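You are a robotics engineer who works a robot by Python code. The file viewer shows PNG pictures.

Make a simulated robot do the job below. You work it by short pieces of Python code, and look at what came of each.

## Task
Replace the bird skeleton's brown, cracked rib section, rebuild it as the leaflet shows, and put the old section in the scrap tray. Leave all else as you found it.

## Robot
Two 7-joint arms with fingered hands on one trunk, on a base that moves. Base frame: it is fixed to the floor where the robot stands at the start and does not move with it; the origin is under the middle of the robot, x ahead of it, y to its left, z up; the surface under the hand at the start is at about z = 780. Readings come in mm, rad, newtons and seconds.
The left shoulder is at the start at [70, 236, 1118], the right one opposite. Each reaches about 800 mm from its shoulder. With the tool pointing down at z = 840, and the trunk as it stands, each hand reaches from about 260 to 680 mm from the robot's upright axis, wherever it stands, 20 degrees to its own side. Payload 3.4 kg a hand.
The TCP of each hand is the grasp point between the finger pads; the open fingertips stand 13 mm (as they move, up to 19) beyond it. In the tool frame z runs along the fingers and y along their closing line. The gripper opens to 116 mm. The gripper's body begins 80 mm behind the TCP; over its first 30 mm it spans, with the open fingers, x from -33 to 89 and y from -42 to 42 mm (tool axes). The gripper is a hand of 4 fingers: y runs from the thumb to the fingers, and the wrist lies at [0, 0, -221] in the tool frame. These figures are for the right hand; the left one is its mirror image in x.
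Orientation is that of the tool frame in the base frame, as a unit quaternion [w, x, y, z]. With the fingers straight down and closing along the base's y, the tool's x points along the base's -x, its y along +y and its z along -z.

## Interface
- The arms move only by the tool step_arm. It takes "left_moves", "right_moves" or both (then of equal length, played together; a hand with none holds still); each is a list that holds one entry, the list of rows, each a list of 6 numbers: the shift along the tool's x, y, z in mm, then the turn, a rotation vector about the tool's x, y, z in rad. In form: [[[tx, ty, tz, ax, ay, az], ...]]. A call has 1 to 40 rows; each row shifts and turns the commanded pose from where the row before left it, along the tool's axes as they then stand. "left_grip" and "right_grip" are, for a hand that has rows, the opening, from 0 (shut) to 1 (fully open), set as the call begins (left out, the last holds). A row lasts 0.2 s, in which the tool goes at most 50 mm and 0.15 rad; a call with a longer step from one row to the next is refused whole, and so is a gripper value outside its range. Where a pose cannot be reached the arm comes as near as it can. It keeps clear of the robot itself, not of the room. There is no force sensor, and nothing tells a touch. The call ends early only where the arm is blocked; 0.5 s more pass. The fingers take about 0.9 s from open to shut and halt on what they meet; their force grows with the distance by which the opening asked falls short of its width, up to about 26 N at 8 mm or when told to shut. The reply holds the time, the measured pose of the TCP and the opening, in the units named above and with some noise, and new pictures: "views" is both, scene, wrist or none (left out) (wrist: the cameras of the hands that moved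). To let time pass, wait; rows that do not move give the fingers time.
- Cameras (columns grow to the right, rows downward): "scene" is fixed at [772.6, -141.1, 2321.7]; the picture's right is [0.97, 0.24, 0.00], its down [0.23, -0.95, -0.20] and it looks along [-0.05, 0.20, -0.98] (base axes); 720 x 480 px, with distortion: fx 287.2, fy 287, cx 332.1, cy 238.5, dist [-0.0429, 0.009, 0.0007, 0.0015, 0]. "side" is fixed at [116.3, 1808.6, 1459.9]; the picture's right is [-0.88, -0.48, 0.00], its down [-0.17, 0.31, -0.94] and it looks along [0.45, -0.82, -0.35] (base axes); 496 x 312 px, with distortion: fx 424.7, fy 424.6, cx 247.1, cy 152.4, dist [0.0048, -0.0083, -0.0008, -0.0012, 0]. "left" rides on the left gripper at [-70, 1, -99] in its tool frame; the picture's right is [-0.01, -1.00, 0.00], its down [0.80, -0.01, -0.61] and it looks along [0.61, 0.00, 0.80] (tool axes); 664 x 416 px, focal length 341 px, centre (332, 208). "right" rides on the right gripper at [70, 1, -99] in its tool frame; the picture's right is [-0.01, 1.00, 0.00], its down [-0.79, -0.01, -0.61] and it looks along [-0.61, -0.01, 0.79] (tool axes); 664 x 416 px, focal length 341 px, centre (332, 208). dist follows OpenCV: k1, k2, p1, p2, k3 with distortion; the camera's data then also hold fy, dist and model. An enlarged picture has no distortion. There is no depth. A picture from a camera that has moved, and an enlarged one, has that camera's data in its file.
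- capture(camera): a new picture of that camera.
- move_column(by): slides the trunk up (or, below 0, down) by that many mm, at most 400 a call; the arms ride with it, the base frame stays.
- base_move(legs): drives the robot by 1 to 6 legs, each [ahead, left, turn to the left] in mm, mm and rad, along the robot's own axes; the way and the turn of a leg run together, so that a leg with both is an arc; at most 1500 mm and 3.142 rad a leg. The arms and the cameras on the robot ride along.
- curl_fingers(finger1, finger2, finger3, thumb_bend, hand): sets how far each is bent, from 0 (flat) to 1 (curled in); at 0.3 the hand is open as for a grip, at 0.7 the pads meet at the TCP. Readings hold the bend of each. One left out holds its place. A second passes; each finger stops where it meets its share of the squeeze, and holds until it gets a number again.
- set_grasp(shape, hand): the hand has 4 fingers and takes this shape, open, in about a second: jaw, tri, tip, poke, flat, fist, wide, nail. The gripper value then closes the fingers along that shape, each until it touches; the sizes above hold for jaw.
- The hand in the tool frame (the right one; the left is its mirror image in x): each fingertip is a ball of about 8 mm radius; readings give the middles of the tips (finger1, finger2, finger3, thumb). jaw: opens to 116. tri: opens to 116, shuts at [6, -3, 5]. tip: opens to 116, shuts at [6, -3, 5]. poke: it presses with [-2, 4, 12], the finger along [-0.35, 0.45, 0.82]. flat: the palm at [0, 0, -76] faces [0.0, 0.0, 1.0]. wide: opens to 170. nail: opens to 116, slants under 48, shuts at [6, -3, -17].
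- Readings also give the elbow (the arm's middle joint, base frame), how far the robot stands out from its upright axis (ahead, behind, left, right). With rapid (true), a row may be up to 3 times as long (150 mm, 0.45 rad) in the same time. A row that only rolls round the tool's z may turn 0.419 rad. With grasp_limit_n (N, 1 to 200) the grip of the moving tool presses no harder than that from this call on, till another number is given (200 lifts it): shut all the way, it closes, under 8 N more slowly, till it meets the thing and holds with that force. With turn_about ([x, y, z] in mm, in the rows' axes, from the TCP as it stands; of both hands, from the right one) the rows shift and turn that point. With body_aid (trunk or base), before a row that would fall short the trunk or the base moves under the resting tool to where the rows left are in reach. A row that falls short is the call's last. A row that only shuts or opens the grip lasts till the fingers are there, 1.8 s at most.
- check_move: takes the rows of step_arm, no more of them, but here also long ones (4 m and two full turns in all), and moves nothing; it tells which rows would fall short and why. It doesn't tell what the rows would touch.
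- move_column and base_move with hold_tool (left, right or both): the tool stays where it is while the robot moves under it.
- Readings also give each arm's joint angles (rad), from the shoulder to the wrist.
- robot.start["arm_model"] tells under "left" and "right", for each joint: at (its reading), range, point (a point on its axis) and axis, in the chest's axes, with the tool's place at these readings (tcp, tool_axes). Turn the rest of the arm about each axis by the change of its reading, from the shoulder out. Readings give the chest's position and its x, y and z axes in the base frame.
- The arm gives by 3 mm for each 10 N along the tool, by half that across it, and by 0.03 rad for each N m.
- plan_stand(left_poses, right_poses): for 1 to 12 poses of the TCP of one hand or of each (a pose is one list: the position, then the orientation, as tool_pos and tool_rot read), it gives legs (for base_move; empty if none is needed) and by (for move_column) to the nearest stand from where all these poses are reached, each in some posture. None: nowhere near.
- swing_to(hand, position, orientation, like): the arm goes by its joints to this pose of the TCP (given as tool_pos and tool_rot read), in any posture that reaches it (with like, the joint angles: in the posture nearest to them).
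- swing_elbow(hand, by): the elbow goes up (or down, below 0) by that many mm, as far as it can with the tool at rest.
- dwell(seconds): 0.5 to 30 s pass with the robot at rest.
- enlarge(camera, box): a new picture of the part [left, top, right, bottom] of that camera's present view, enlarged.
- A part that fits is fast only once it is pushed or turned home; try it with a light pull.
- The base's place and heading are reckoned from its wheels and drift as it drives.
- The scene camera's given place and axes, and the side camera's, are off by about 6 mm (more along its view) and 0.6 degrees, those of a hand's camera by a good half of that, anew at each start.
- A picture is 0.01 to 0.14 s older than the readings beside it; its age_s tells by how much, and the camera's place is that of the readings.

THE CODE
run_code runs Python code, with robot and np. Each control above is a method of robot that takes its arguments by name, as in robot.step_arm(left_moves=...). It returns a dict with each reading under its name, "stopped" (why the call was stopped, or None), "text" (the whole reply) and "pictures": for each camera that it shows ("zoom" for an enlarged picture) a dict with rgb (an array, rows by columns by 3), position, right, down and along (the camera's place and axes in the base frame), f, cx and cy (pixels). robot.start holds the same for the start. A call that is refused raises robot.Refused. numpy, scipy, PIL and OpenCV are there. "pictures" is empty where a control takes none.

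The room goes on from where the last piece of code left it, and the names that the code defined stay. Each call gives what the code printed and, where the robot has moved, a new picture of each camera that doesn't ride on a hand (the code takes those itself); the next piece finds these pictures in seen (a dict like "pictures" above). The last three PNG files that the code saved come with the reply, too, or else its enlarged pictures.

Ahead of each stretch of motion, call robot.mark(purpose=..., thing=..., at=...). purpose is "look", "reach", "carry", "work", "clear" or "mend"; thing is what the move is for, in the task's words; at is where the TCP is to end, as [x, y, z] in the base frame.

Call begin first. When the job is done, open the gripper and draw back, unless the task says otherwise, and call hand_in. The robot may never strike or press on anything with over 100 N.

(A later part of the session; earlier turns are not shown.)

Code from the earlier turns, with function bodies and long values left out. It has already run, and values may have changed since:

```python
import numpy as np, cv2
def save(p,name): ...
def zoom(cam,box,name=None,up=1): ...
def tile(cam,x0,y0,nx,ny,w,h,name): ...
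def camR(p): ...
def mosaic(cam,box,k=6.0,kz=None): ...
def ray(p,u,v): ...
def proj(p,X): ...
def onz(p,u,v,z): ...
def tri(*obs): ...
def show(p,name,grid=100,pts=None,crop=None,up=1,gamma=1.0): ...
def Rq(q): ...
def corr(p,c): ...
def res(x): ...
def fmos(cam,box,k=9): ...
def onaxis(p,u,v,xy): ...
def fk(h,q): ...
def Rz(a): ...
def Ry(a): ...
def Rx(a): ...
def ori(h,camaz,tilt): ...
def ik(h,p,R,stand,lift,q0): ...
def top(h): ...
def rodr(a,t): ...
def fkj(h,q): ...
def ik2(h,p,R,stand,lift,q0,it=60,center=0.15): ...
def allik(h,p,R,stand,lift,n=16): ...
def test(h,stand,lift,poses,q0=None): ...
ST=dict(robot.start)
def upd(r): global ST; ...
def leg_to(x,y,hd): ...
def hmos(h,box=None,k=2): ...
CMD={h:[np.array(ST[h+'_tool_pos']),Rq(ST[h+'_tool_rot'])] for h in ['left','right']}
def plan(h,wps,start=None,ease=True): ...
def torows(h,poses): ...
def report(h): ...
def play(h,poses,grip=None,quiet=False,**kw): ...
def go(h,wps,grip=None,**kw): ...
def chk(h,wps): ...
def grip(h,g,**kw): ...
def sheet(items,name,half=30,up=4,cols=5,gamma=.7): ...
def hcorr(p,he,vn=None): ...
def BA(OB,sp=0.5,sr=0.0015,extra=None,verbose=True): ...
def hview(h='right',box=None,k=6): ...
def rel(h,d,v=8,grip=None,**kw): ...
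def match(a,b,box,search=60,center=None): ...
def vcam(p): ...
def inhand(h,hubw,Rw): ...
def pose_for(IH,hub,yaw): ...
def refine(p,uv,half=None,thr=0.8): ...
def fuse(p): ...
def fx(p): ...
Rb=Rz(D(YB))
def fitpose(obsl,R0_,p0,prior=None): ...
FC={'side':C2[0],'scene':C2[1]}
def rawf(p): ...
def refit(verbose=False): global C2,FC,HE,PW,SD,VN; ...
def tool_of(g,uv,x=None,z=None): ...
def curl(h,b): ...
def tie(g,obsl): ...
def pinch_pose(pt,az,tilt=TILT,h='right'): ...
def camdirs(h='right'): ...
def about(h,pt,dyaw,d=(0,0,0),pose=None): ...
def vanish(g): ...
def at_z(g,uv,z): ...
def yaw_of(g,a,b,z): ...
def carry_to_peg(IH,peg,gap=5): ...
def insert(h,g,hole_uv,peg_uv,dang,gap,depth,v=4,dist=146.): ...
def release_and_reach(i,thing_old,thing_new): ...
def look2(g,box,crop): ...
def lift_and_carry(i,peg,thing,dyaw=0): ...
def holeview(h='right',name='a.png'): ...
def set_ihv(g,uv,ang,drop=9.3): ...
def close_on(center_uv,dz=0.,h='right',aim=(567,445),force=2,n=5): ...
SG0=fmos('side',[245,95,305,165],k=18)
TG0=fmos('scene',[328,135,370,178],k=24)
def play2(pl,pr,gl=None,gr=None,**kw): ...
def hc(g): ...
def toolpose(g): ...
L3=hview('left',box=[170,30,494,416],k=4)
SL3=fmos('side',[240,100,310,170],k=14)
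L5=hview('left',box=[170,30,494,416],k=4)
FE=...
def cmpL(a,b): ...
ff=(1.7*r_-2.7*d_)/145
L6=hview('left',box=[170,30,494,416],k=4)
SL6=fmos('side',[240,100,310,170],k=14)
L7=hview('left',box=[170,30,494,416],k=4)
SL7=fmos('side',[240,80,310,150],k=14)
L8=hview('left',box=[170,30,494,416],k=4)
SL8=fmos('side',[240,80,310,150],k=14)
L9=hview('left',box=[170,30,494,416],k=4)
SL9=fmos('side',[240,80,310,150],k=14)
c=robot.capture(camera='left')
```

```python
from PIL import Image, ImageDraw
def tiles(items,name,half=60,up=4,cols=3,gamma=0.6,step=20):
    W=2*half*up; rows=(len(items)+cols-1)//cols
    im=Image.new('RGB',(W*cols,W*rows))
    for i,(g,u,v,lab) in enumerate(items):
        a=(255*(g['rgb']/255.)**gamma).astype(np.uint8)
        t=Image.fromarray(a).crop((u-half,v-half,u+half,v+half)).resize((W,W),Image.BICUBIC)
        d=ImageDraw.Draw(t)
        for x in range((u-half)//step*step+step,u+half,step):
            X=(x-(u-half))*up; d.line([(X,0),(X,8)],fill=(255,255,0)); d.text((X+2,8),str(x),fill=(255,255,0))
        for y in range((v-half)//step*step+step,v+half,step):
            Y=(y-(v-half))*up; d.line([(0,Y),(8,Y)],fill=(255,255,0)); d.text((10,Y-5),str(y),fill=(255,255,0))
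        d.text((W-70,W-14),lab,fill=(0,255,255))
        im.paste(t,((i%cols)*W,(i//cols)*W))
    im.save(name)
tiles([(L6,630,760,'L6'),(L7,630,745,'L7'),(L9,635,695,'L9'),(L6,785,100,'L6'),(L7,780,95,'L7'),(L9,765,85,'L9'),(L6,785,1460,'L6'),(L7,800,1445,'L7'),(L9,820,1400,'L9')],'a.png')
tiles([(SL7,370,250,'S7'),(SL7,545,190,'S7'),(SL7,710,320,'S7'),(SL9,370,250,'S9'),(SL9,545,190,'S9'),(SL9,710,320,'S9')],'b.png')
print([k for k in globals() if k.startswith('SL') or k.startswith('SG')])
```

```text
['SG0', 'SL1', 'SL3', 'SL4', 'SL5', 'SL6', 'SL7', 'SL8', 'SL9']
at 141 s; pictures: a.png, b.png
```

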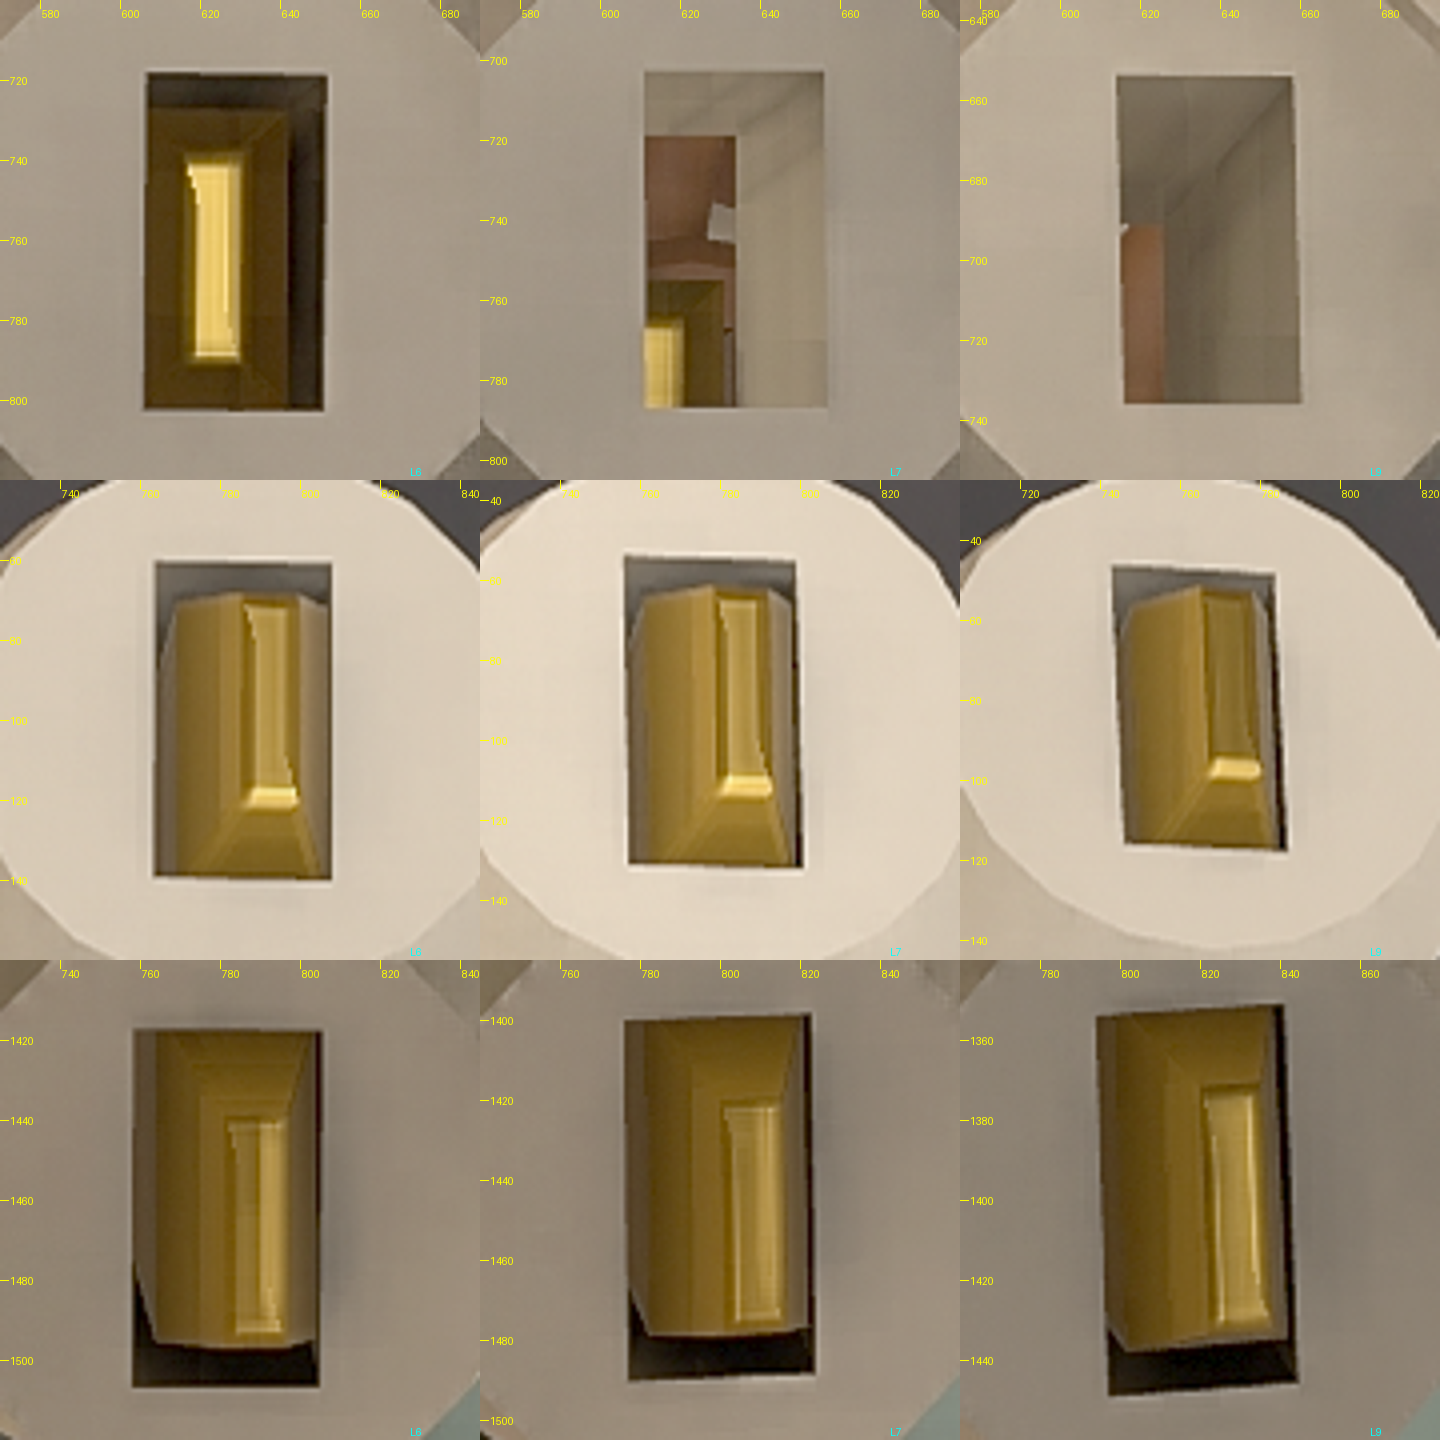

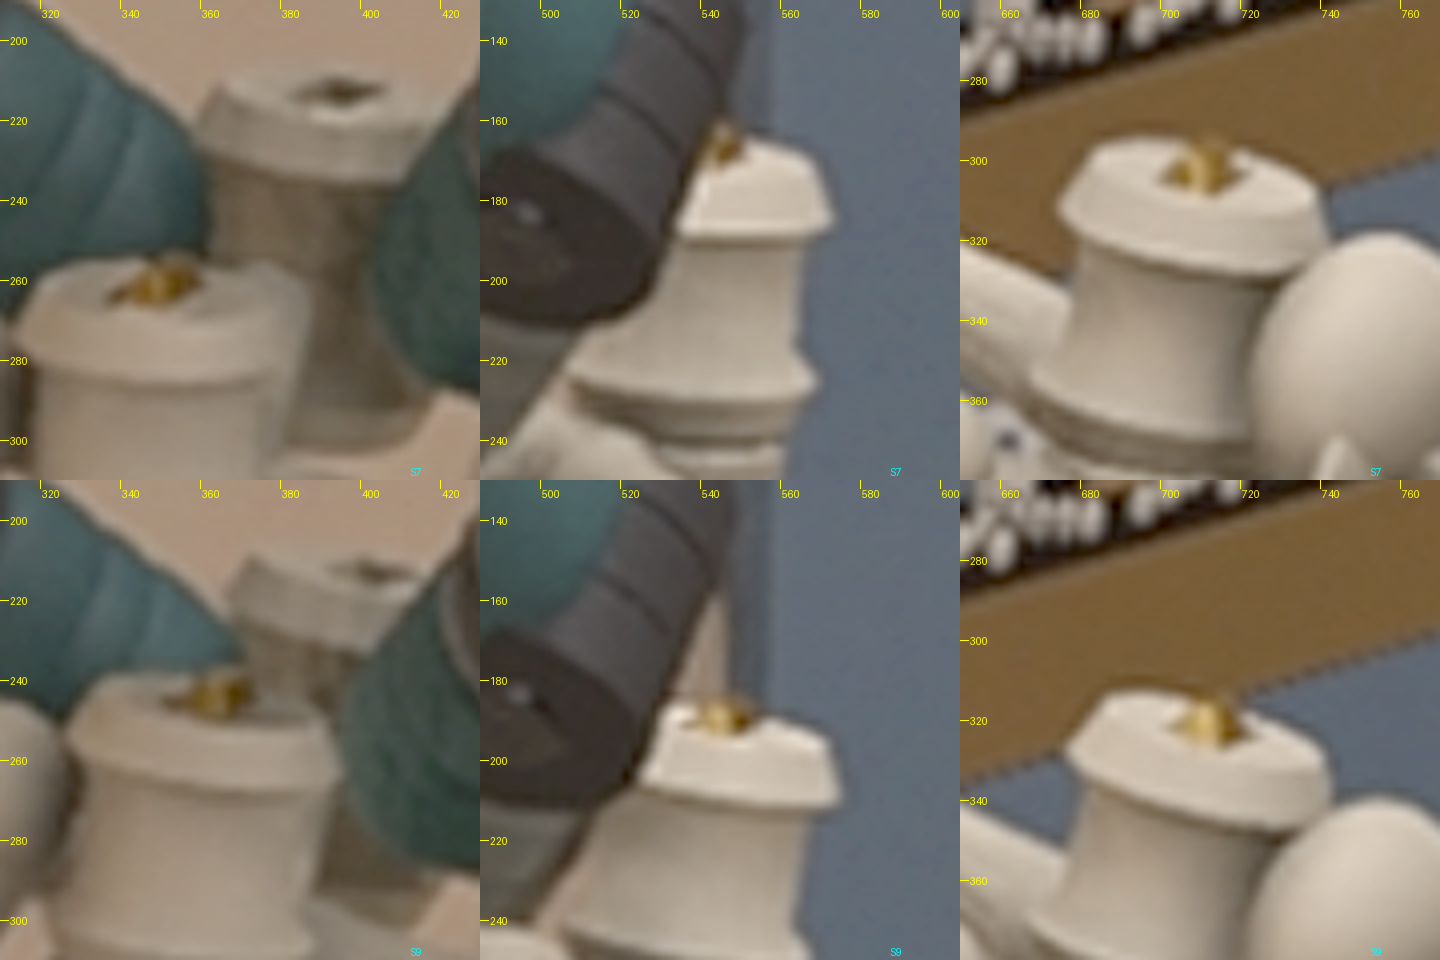

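```python
print(SL6['rgb'].shape, SL6['f'],SL6['cx'],SL6['cy'], SL7['f'],SL7['cx'],SL7['cy'], SL9['f'],SL9['cx'],SL9['cy'])
show(SL6,'a.png')
print(SL3['rgb'].shape, SL3['f'],SL3['cx'],SL3['cy'])
show(SL3,'b.png')
```

```text
(980, 980, 3) 5945.8 99.39999999999992 733.6000000000001 5945.8 99.39999999999992 1013.6000000000001 5945.8 99.39999999999992 1013.6000000000001
(980, 980, 3) 5945.8 99.39999999999992 733.6000000000001
at 141 s; pictures: a.png, b.png
```

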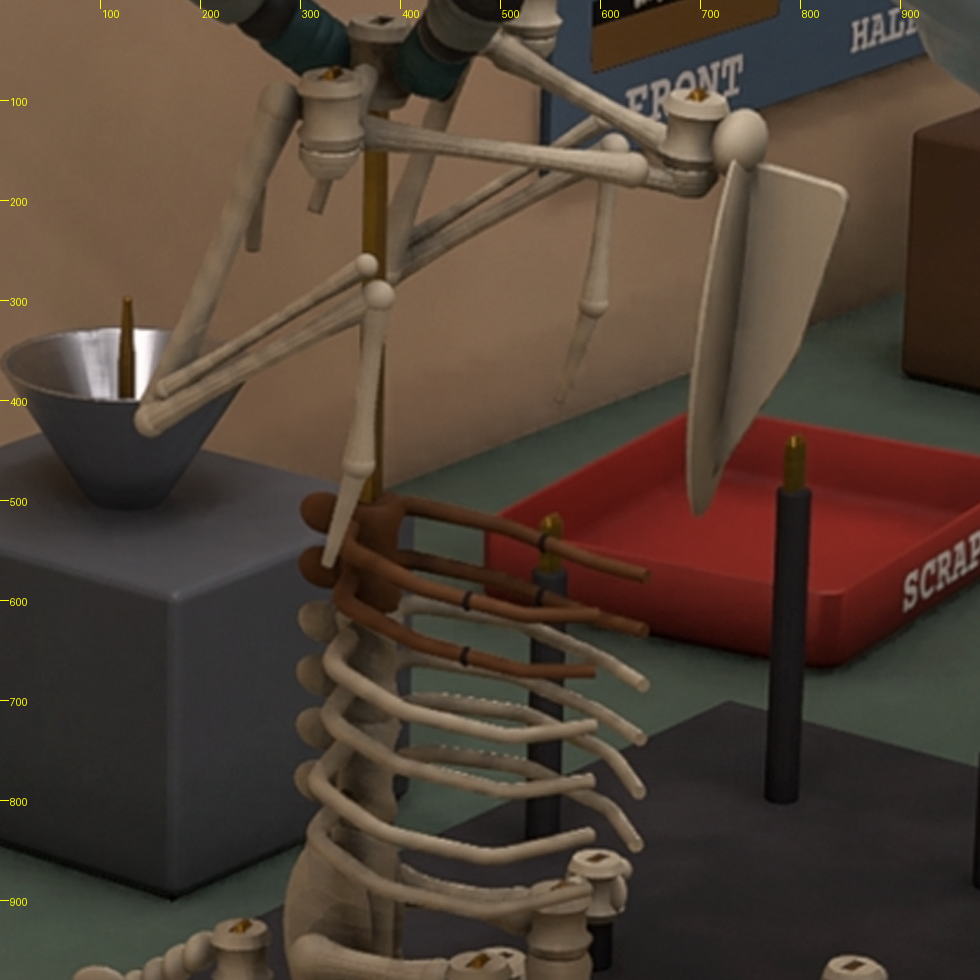

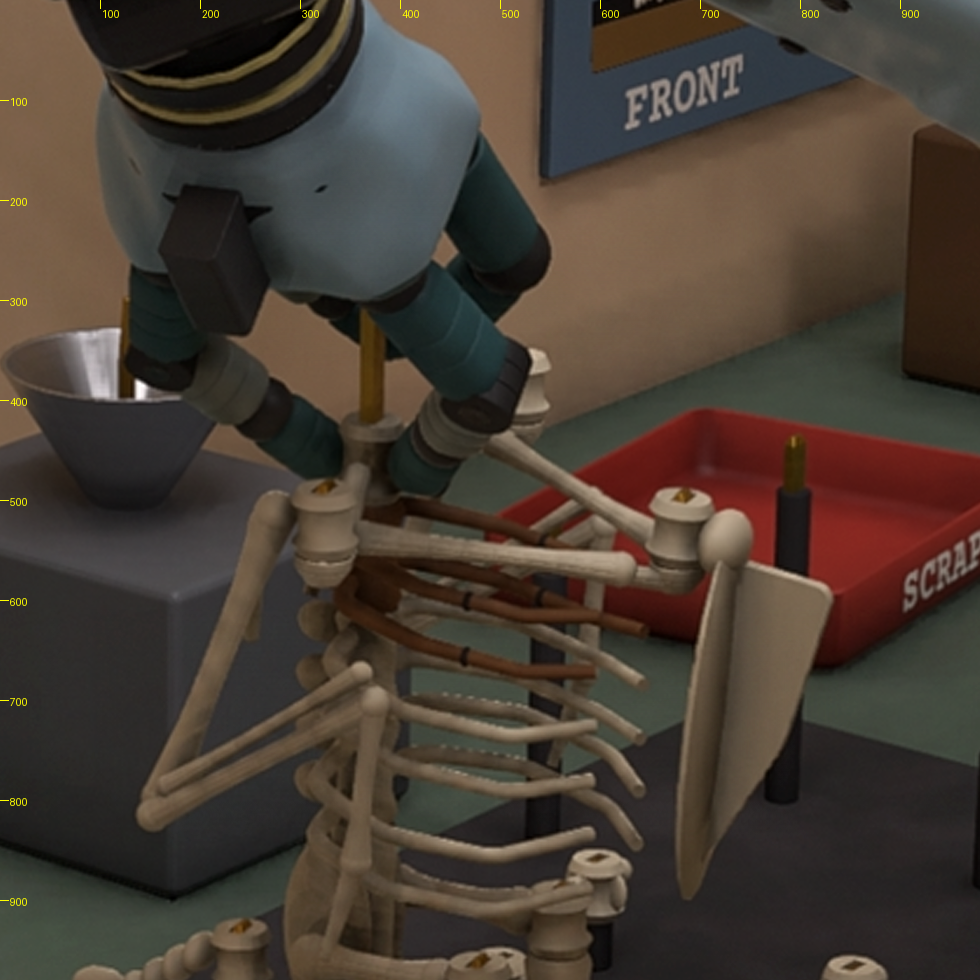

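```python
from scipy.optimize import least_squares
from scipy.spatial.transform import Rotation as Rot
def pj(g,X):
    d=np.asarray(X)-g['position']; z=d@g['along']
    return np.array([g['cx']+g['f']*(d@g['right'])/z, g['cy']+g['f']*(d@g['down'])/z])
def camfix(g,ref):
    # camera of picture g from its commanded/read tool pose but with the mean mount
    return g
obsL={6:dict(c=[(606.5,718),(652,718.7),(651,802.5),(605.5,802.2)],m=(792,93.5),p=(789,1466.5)),
      7:dict(c=[(611,702.7),(656,702.7),(657,786.8),(611.2,786.8)],m=(785,87),p=(808.5,1448),b=(634,719)),
      9:dict(c=[(614,653.8),(658.5,654),(660.5,735.8),(616,735.6)],m=(772.5,74.5),p=(829.5,1402.5),b=(626,691))}
obsS={6:dict(h=(381,20),p=(331,69),s=(697,90)),7:dict(h=(394,212.5),p=(351,256),m=(545,162.5),s=(711,296)),9:dict(h=(403,213),p=(365,238.5),m=(545.5,185.5),s=(712,315.5))}
L7c=dict(L7); 
GL={6:L6,7:L9,9:L9}; GS={6:SL6,7:SL7,9:SL9}
def gmodel(m):
    hx,hy,H=m[0],m[1],m[2]
    return dict(c=[np.array(x) for x in[(hx,-hy,0),(-hx,-hy,0),(-hx,hy,0),(hx,hy,0)]],m=np.array([m[3],-m[4],m[5]]),p=np.array([m[3],m[4],m[5]]),s=np.array([m[6],0,m[7]]),h=np.zeros(3),b=np.array([-hx,-hy,-H]))
def gpose(x): return x[:3], Rb@Rot.from_rotvec(x[3:6]).as_matrix()
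def res(x):
    M=gmodel(x[:8]); off=x[8:10]; r=[]
    for i,k in enumerate((6,7,9)):
        t,R=gpose(x[10+6*i:16+6*i])
        for n,uv in obsL[k].items():
            if n=='c':
                for P,q in zip(M['c'],uv): r+=list((pj(GL[k],t+R@P)-q)/0.7)
            else: r+=list((pj(GL[k],t+R@M[n])-uv)/1.0)
        for n,uv in obsS[k].items(): r+=list((pj(GS[k],t+R@M[n])+off-uv)/1.5)
    r+=[(x[4]-60.1)/0.5,(x[2]-19.2)/1.5,(x[6]+80.2)/1.5,(x[5]-2.8)/1.0,(x[7]+7.3)/1.]
    return np.array(r)
x0=np.r_[2,3.8,19.2,-14.4,60.1,2.8,-80.2,-7.3,0,0, 722,574,1131,0,0,0, 722,572,1152,0,0,0, 722,566,1152,0,0,0]
s=least_squares(res,x0); x=s.x; print('rms',np.sqrt(np.mean(s.fun**2)))
print('model',x[:8].round(2),'off',x[8:10].round(1))
for i,k in enumerate((6,7,9)):
    t,R=gpose(x[10+6*i:16+6*i]); print(k,'top',t.round(2),'rotvec deg',np.degrees(x[13+6*i:16+6*i]).round(1),'bottom',(t+R@[0,0,-x[2]]).round(2))
GM=x[:8].copy(); SOFF=x[8:10].copy(); G9=gpose(x[22:28]); G6=gpose(x[10:16])
print('rod tip L6',onz(L6,623.5,765.5,1128.8),'L7',onz(L9,615.5,786.5,1128.8))
tp,tR=L9['tp'],L9['tR']
for f in ST['left_fingertips']:
    w=tp+tR@np.array(f); print('tip world',w.round(1),'in girdle',(G9[1].T@(w-G9[0])).round(1))
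print(np.round(s.fun,1))
```

```text
rms 1.0018590507798422
model [  2.06   3.8   20.25 -14.2   60.57   3.54 -79.9   -5.17] off [10.1 17.7]
6 top [ 724.49  572.68 1134.21] rotvec deg [-0.1 -1.6  0.1] bottom [ 725.05  572.66 1113.97]
7 top [ 724.08  568.46 1156.05] rotvec deg [ 1.  -5.5  1. ] bottom [ 726.    568.93 1135.9 ]
9 top [ 724.02  563.86 1155.29] rotvec deg [ 5.6 -8.9  1.6] bottom [ 727.02  566.02 1135.38]
rod tip L6 [ 724.96  573.08 1128.8 ] L7 [ 725.92  572.26 1128.8 ]
tip world [ 729.6  545.  1166.7] in girdle [  6.  -18.   12.4]
tip world [ 732.5  574.4 1143.7] in girdle [  7.2   8.7 -13.7]
tip world [ 710.1  573.2 1142.3] in girdle [-15.2   9.2 -11.7]
tip world [ 718.9  545.1 1167.6] in girdle [ -4.4 -17.   14.9]
[-0.4 -0.3 -0.4 -0.6 -0.  -0.2 -0.2 -0.3  0.3 -0.6 -0.1  2.5  0.4  3.   2.5  3.3  1.2  0.6 -0.1  0.2  0.1  0.2 -0.2 -0.4  0.5  0.   0.2  0.6 -0.2
 -0.5  0.8 -0.3 -0.9 -1.6  0.2 -0.7 -2.1 -0.5 -1.4  0.3  0.3 -0.2 -0.   0.   0.3  0.   0.   0.5 -0.3  0.8 -0.6 -1.2  0.1  0.4 -1.1 -2.3  0.7 -0.8
  0.4 -1.1  0.1 -0.2  0.9  0.7  0.2  0.7  2.1]
at 141 s; pictures: none, as the robot has not moved
```

```python
B=G9[0]+G9[1]@[0,0,-GM[2]]
rodc=onz(L9,615.5,786.5,1130.8); print(B,rodc)
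corr=np.array([-2.8,0.9,-2.0])
Rc=Rb@G9[1].T
print(np.degrees(Rot.from_matrix(Rc).as_rotvec()))
Bt=rodc+[0,0,2.8]
p0,R0=CMD['left']; err=np.array(ST['left_tool_pos'])-p0
pa=Rc@(np.array(ST['left_tool_pos'])-(B+corr))+(Bt+corr)
p1=pa-err; R1=Rc@R0
print(p0,p1,err)
try:
    r=chk('left',[(p1,R1,4),(p1+[0,0,-117],R1,10)])
    print(r)
except Exception as e: print(e)
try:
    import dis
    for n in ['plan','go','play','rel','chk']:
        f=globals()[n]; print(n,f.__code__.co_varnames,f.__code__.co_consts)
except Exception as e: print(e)
print(ff, robot.start['arm_model']['left'].keys() if isinstance(robot.start['arm_model']['left'],dict) else robot.start['arm_model']['left'])
```

```text
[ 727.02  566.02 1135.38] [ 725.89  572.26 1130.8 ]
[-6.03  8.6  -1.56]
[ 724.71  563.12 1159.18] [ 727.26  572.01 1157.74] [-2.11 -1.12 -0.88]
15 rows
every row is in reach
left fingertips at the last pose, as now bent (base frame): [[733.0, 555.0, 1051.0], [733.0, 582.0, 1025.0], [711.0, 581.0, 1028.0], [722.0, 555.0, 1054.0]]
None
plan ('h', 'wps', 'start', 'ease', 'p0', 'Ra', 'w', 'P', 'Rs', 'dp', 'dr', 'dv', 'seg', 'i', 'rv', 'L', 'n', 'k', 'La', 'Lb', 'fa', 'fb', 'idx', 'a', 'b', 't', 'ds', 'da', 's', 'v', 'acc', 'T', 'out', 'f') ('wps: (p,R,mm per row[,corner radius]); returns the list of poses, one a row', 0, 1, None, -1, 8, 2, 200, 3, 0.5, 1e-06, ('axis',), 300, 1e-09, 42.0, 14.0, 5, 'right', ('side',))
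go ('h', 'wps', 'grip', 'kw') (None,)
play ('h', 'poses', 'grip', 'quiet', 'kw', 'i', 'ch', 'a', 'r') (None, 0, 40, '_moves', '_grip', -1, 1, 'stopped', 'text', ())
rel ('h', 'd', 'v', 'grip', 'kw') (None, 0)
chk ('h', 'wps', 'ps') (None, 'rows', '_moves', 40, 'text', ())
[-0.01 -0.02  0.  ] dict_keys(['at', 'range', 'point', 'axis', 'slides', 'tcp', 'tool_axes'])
at 141 s; pictures: scene, side
```

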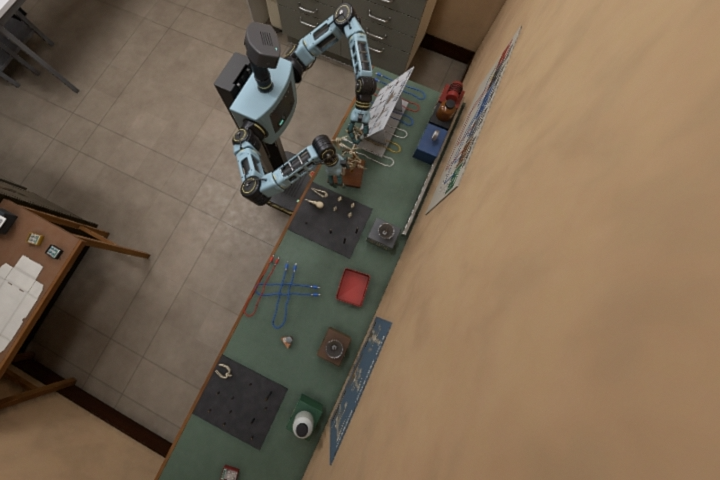

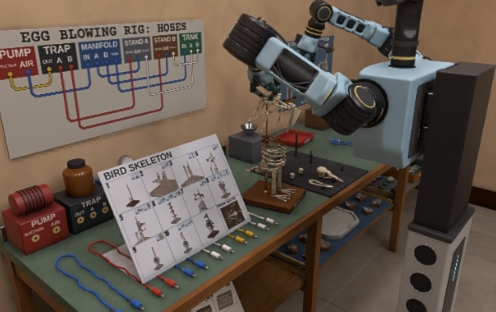

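```python
robot.mark(purpose='mend',thing='shoulder piece that slipped in the fingers: back onto the rod',at=[float(v) for v in p1])
rv=Rot.from_matrix(Rc).as_rotvec(); ps=[]
for f in (0.4,0.8,1.0):
    Rf=Rot.from_rotvec(rv*f).as_matrix()
    pa=Rf@(np.array(ST['left_tool_pos'])-(B+corr))+(B+corr+(Bt-B)*f)
    ps.append((pa-err,Rf@R0))
play('left',ps)
L10=hview('left',box=[170,30,494,416],k=4); SL10=fmos('side',[240,80,310,150],k=14)
print(ST['t'],ST['left_fingertips'],np.array(ST['left_tool_pos'])-CMD['left'][0])
show(L10,'c.png')
tiles([(L10,635,695,'L10'),(L10,765,85,'L10'),(L10,820,1400,'L10'),(SL10,370,250,'S'),(SL10,545,190,'S'),(SL10,710,300,'S')],'a.png')
show(SL10,'b.png')
```

```text
left t 142.3 pos [ 726.4  571.2 1158.6] off [-0.86 -0.81  0.86] rot(mrad) [ 3.16 -1.63  0.47] gap 0.4 q [-0.932, 2.409, 1.066, 1.768, -0.525, 0.815, -2.239]
Traceback (most recent call last):
  File "code88", line 8, in <module>
    L10=hview('left',box=[170,30,494,416],k=4); SL10=fmos('side',[240,80,310,150],k=14)
                                                     ~~~~^^^^^^^^^^^^^^^^^^^^^^^^^^^^^^
  File "code8", line 25, in fmos
    def fmos(cam,box,k=9): return corr(mosaic(cam,box,k),FC[cam])
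                                  ~~~~^^^^^^^^^^^^^^^^^^^^^^^^^^^
TypeError: 'numpy.ndarray' object is not callable
at 143 s; pictures: scene, side, 1029_zoom.png, 1030_zoom.png, 1031_zoom.png
```

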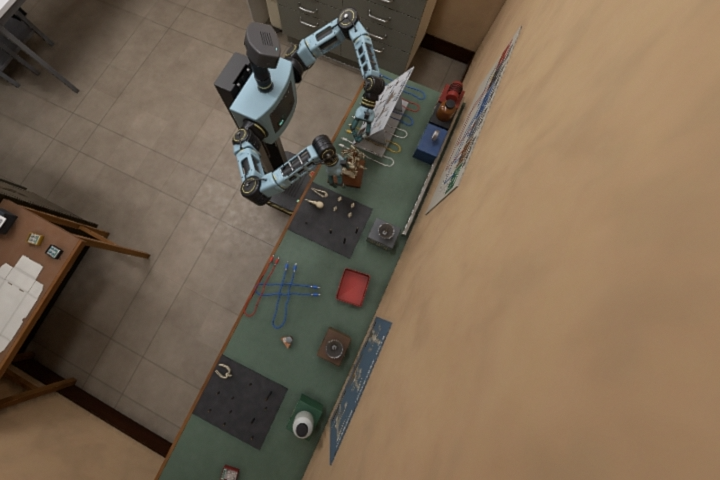

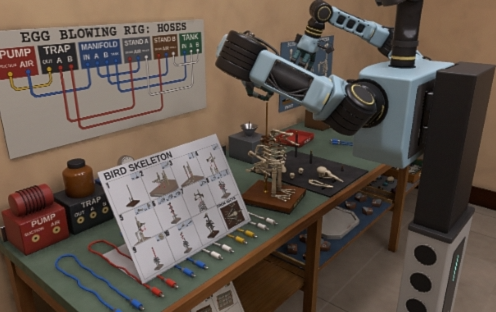

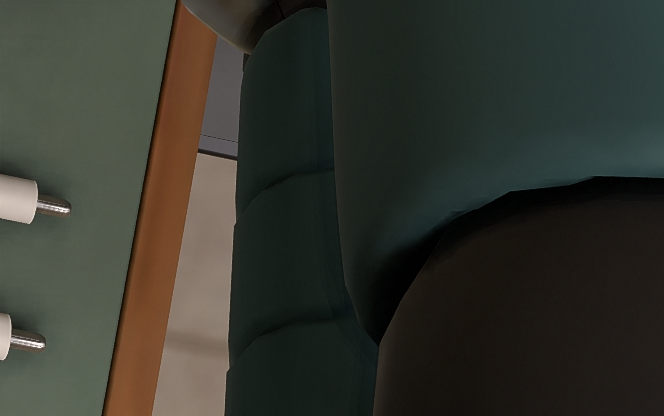

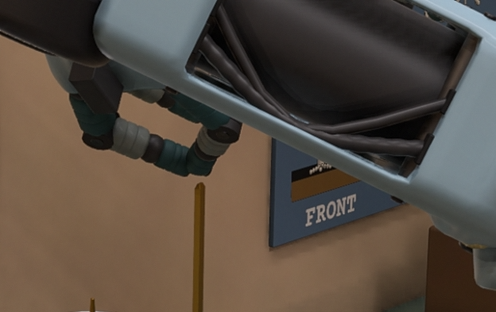

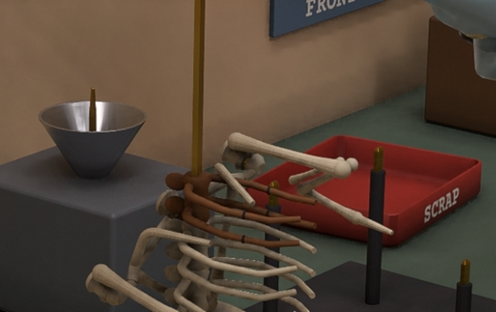

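```python
print(FC)
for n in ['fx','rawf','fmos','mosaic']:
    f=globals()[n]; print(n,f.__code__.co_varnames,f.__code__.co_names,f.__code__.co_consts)
raw=mosaic('side',[240,80,310,150],14)
print({k:(v if k!='rgb' else v.shape) for k,v in raw.items()})
print({k:(v if k!='rgb' else v.shape) for k,v in SL9.items()})
raw2=mosaic('scene',[330,140,400,210],9)
print({k:(v if k!='rgb' else v.shape) for k,v in raw2.items()})
print({k:(v if k!='rgb' else v.shape) for k,v in TG0.items()})
show(L10,'c.png')
```

```text
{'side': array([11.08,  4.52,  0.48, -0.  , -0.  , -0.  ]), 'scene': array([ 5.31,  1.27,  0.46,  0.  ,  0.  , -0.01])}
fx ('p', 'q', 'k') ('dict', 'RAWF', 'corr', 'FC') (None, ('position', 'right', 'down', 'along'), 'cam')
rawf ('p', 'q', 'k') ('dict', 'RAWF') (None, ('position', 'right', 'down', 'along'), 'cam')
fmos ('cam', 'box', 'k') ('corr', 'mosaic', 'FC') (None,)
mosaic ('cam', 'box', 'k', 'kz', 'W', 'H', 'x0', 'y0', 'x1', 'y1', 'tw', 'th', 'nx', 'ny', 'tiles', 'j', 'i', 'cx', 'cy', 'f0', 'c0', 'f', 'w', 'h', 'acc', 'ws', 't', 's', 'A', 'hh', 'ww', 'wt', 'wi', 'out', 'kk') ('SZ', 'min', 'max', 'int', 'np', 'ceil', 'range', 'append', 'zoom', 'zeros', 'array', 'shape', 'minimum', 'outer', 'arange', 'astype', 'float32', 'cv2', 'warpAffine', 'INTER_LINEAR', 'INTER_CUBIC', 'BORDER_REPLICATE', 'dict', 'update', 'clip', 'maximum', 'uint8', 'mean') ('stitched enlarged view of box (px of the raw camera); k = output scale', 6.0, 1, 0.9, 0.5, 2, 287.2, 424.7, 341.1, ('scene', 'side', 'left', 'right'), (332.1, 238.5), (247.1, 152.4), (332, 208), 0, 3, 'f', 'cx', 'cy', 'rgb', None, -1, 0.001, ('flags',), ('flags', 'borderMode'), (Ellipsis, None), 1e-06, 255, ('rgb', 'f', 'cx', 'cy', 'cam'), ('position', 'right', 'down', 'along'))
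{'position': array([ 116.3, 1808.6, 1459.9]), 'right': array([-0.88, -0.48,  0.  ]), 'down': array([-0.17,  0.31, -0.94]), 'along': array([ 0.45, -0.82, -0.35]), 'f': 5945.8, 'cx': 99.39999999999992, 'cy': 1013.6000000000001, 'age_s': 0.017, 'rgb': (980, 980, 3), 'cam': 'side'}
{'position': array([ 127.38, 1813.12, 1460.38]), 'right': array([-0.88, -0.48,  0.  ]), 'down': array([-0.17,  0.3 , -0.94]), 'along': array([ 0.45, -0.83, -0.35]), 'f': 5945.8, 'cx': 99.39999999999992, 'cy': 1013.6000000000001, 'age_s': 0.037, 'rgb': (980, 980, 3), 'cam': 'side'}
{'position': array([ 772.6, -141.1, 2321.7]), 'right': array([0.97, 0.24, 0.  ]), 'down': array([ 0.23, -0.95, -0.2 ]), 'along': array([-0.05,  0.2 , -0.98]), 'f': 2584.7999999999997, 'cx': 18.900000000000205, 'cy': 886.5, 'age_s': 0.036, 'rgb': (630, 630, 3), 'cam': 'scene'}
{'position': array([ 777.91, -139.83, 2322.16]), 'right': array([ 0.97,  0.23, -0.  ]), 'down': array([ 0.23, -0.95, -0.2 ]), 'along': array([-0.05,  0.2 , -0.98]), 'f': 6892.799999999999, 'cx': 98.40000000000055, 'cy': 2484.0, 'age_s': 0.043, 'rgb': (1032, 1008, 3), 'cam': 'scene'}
at 143 s; pictures: c.png
```

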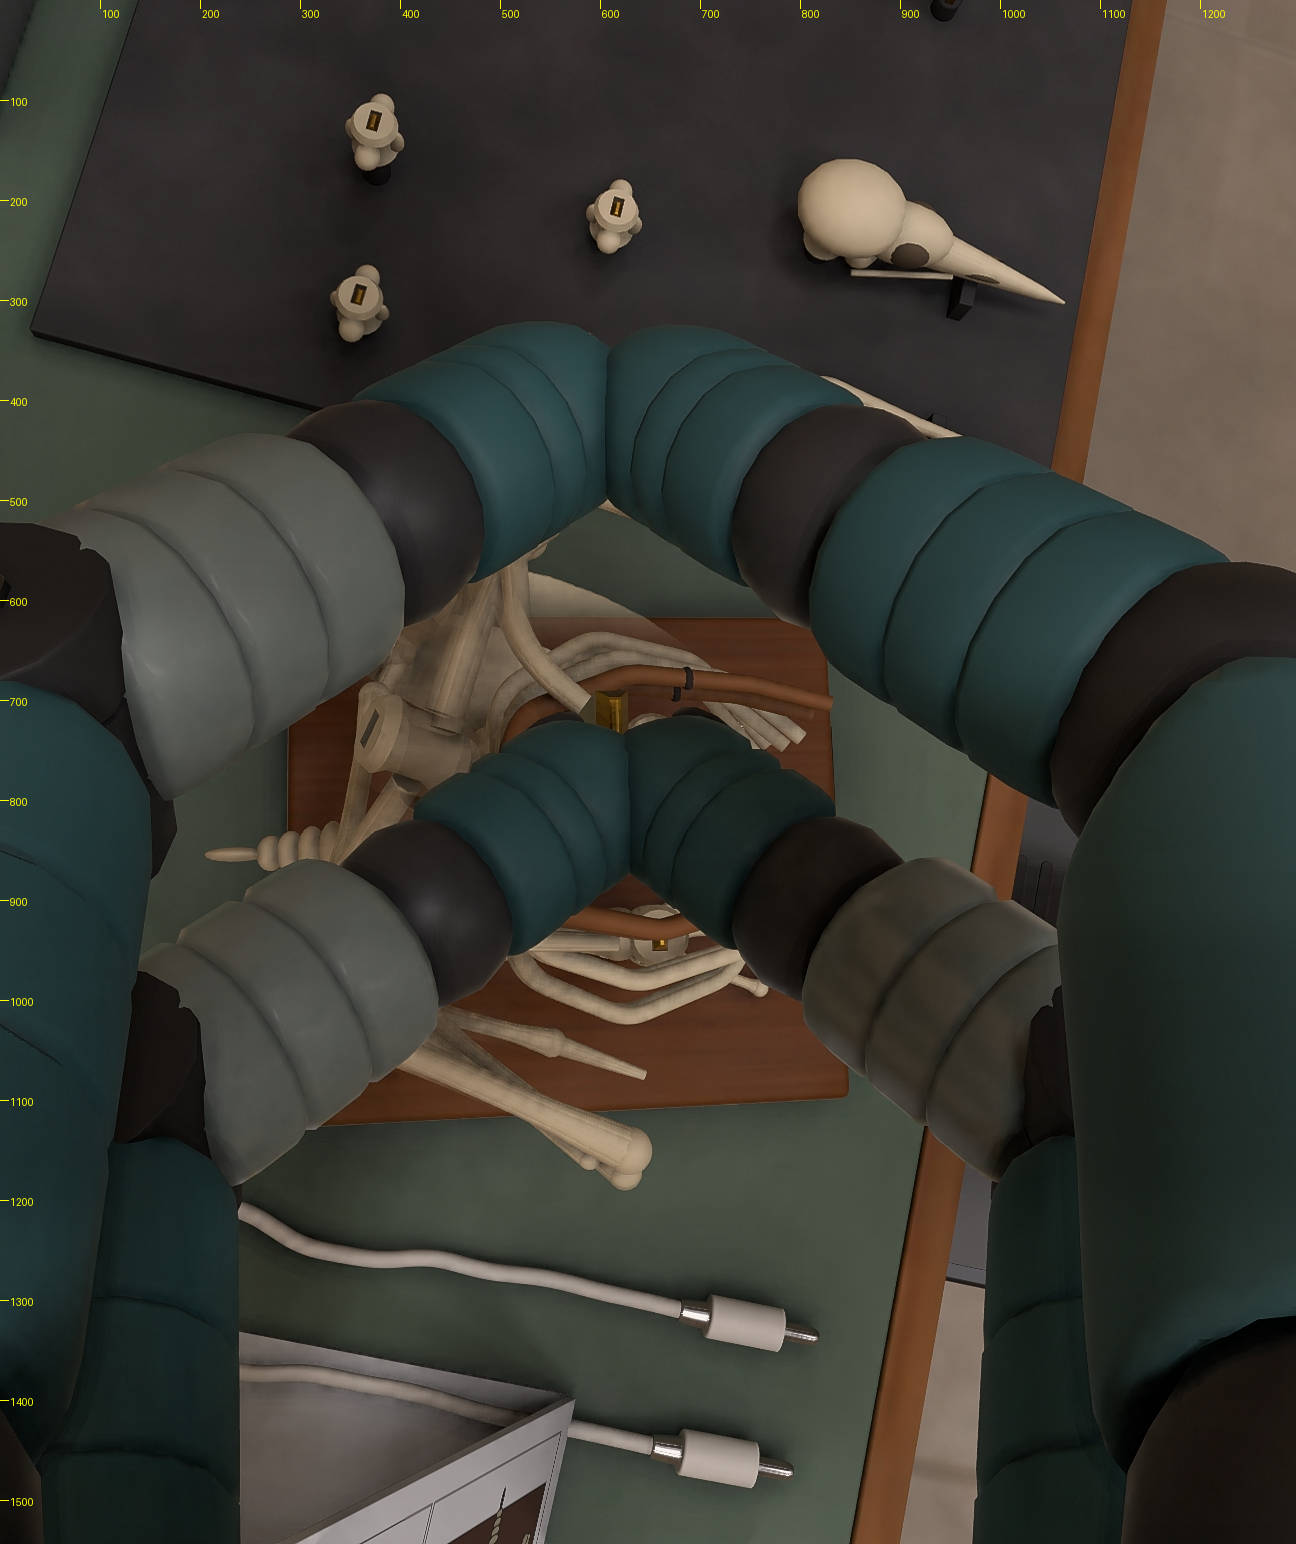

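```python
def corr(p,c):
    q=dict(p); R=Rot.from_rotvec(c[3:6]).as_matrix(); q['position']=np.array(p['position'])+c[:3]
    for k in ('right','down','along'): q[k]=R@np.array(p[k])
    return q
t=corr(raw,FC['side']); print([np.abs(t[k]-SL9[k]).max() for k in ('position','right','down','along')])
t=corr(raw2,FC['scene']); print([np.abs(t[k]-TG0[k]).max() for k in ('position','right','down','along')])
SD0=fmos('side',[235,130,315,210],k=14)
TD0=fmos('scene',[325,135,385,200],k=18)
RD0=hview('right',box=[0,0,664,416],k=2)
show(SD0,'a.png',gamma=0.8); show(TD0,'b.png',gamma=0.8); show(RD0,'c.png',gamma=0.8)
```

```text
[np.float64(0.0), np.float64(0.0), np.float64(0.0), np.float64(0.0)]
[np.float64(0.0), np.float64(0.0), np.float64(0.0), np.float64(0.0)]
at 143 s; pictures: a.png, b.png, c.png
```

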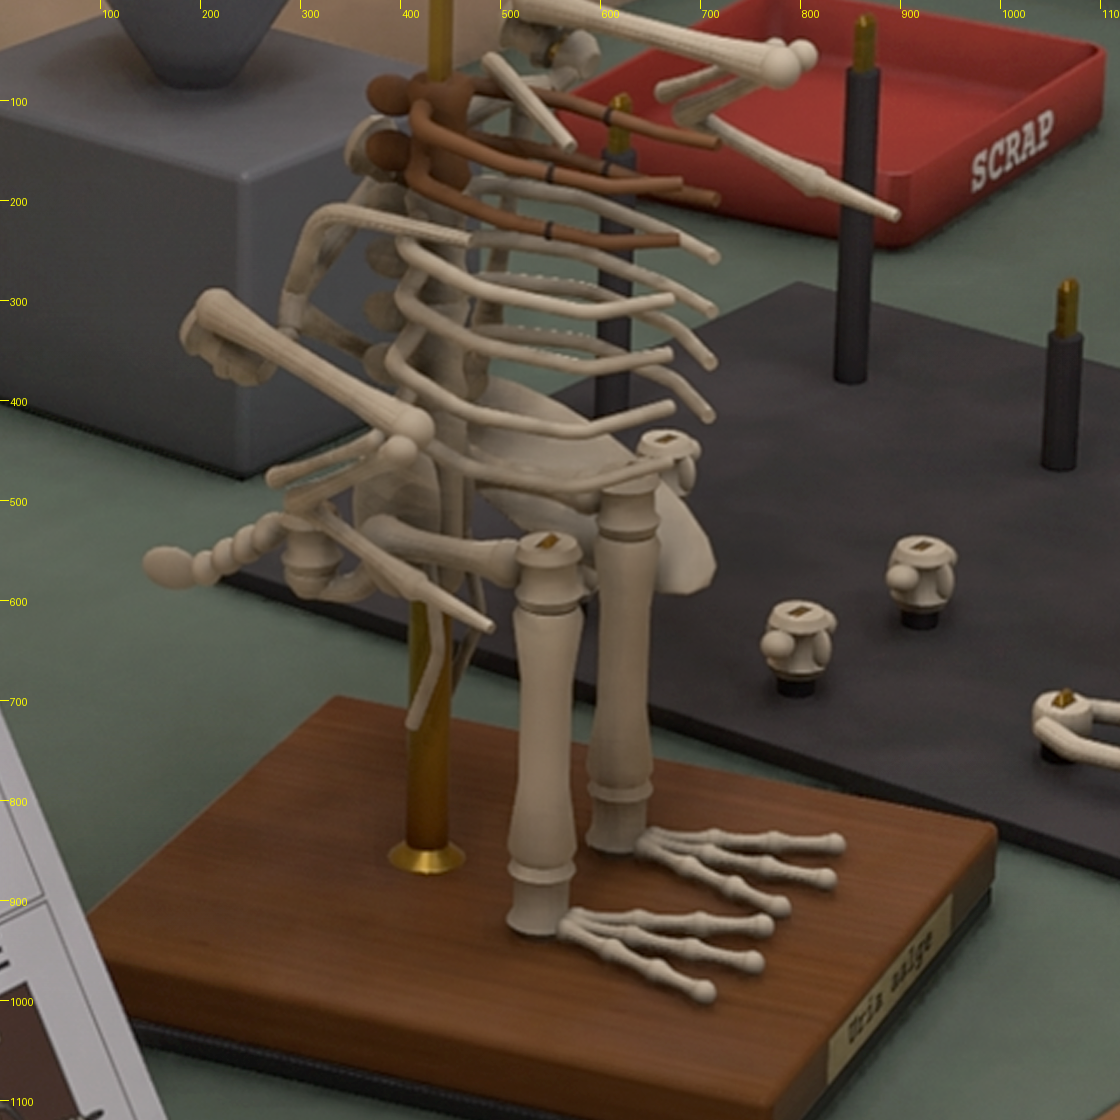

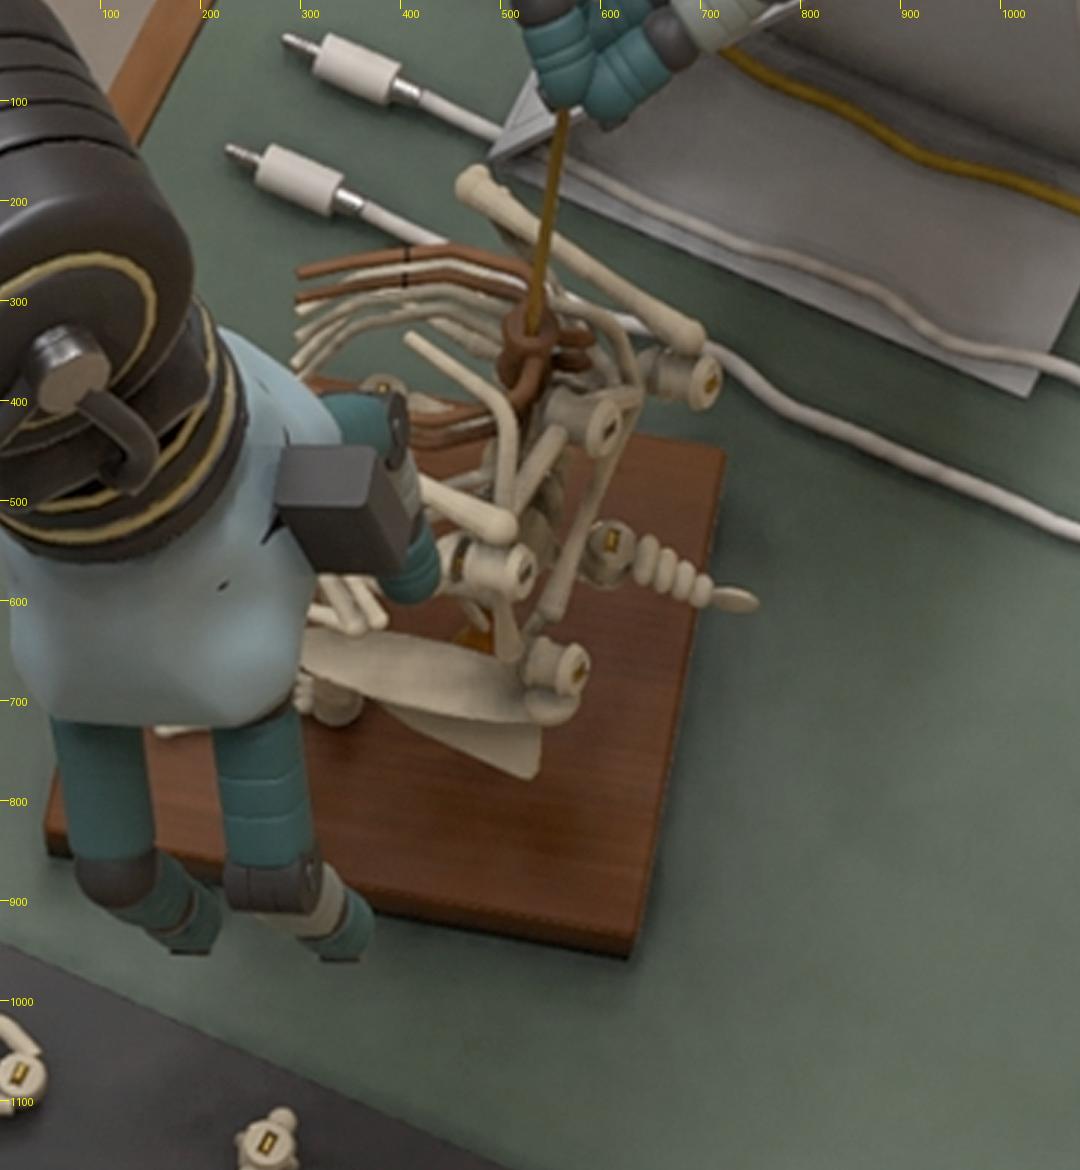

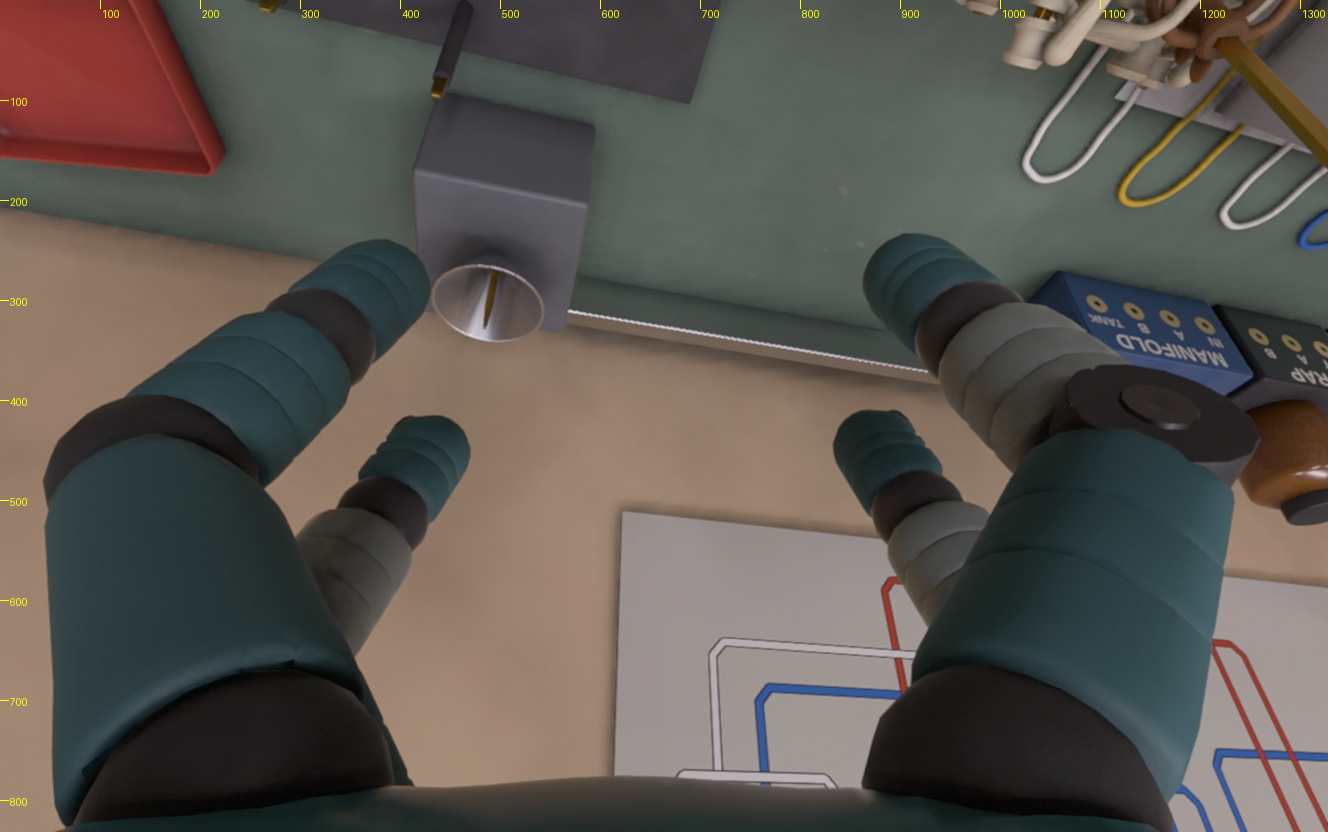

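```python
SD1=fmos('side',[240,124,304,180],k=20)
TD1=fmos('scene',[338,141,370,181],k=30)
show(SD1,'a.png',gamma=0.75,grid=50); show(TD1,'b.png',gamma=0.75,grid=50)
show(SG0,'c.png',gamma=0.8)
print(SG0['f'],SG0['cx'],SG0['cy'],SD1['f'],SD1['cx'],SD1['cy'])
```

```text
7644.599999999999 37.7999999999999 1033.2 8494.0 141.9999999999999 568.0000000000001
at 143 s; pictures: a.png, b.png, c.png
```

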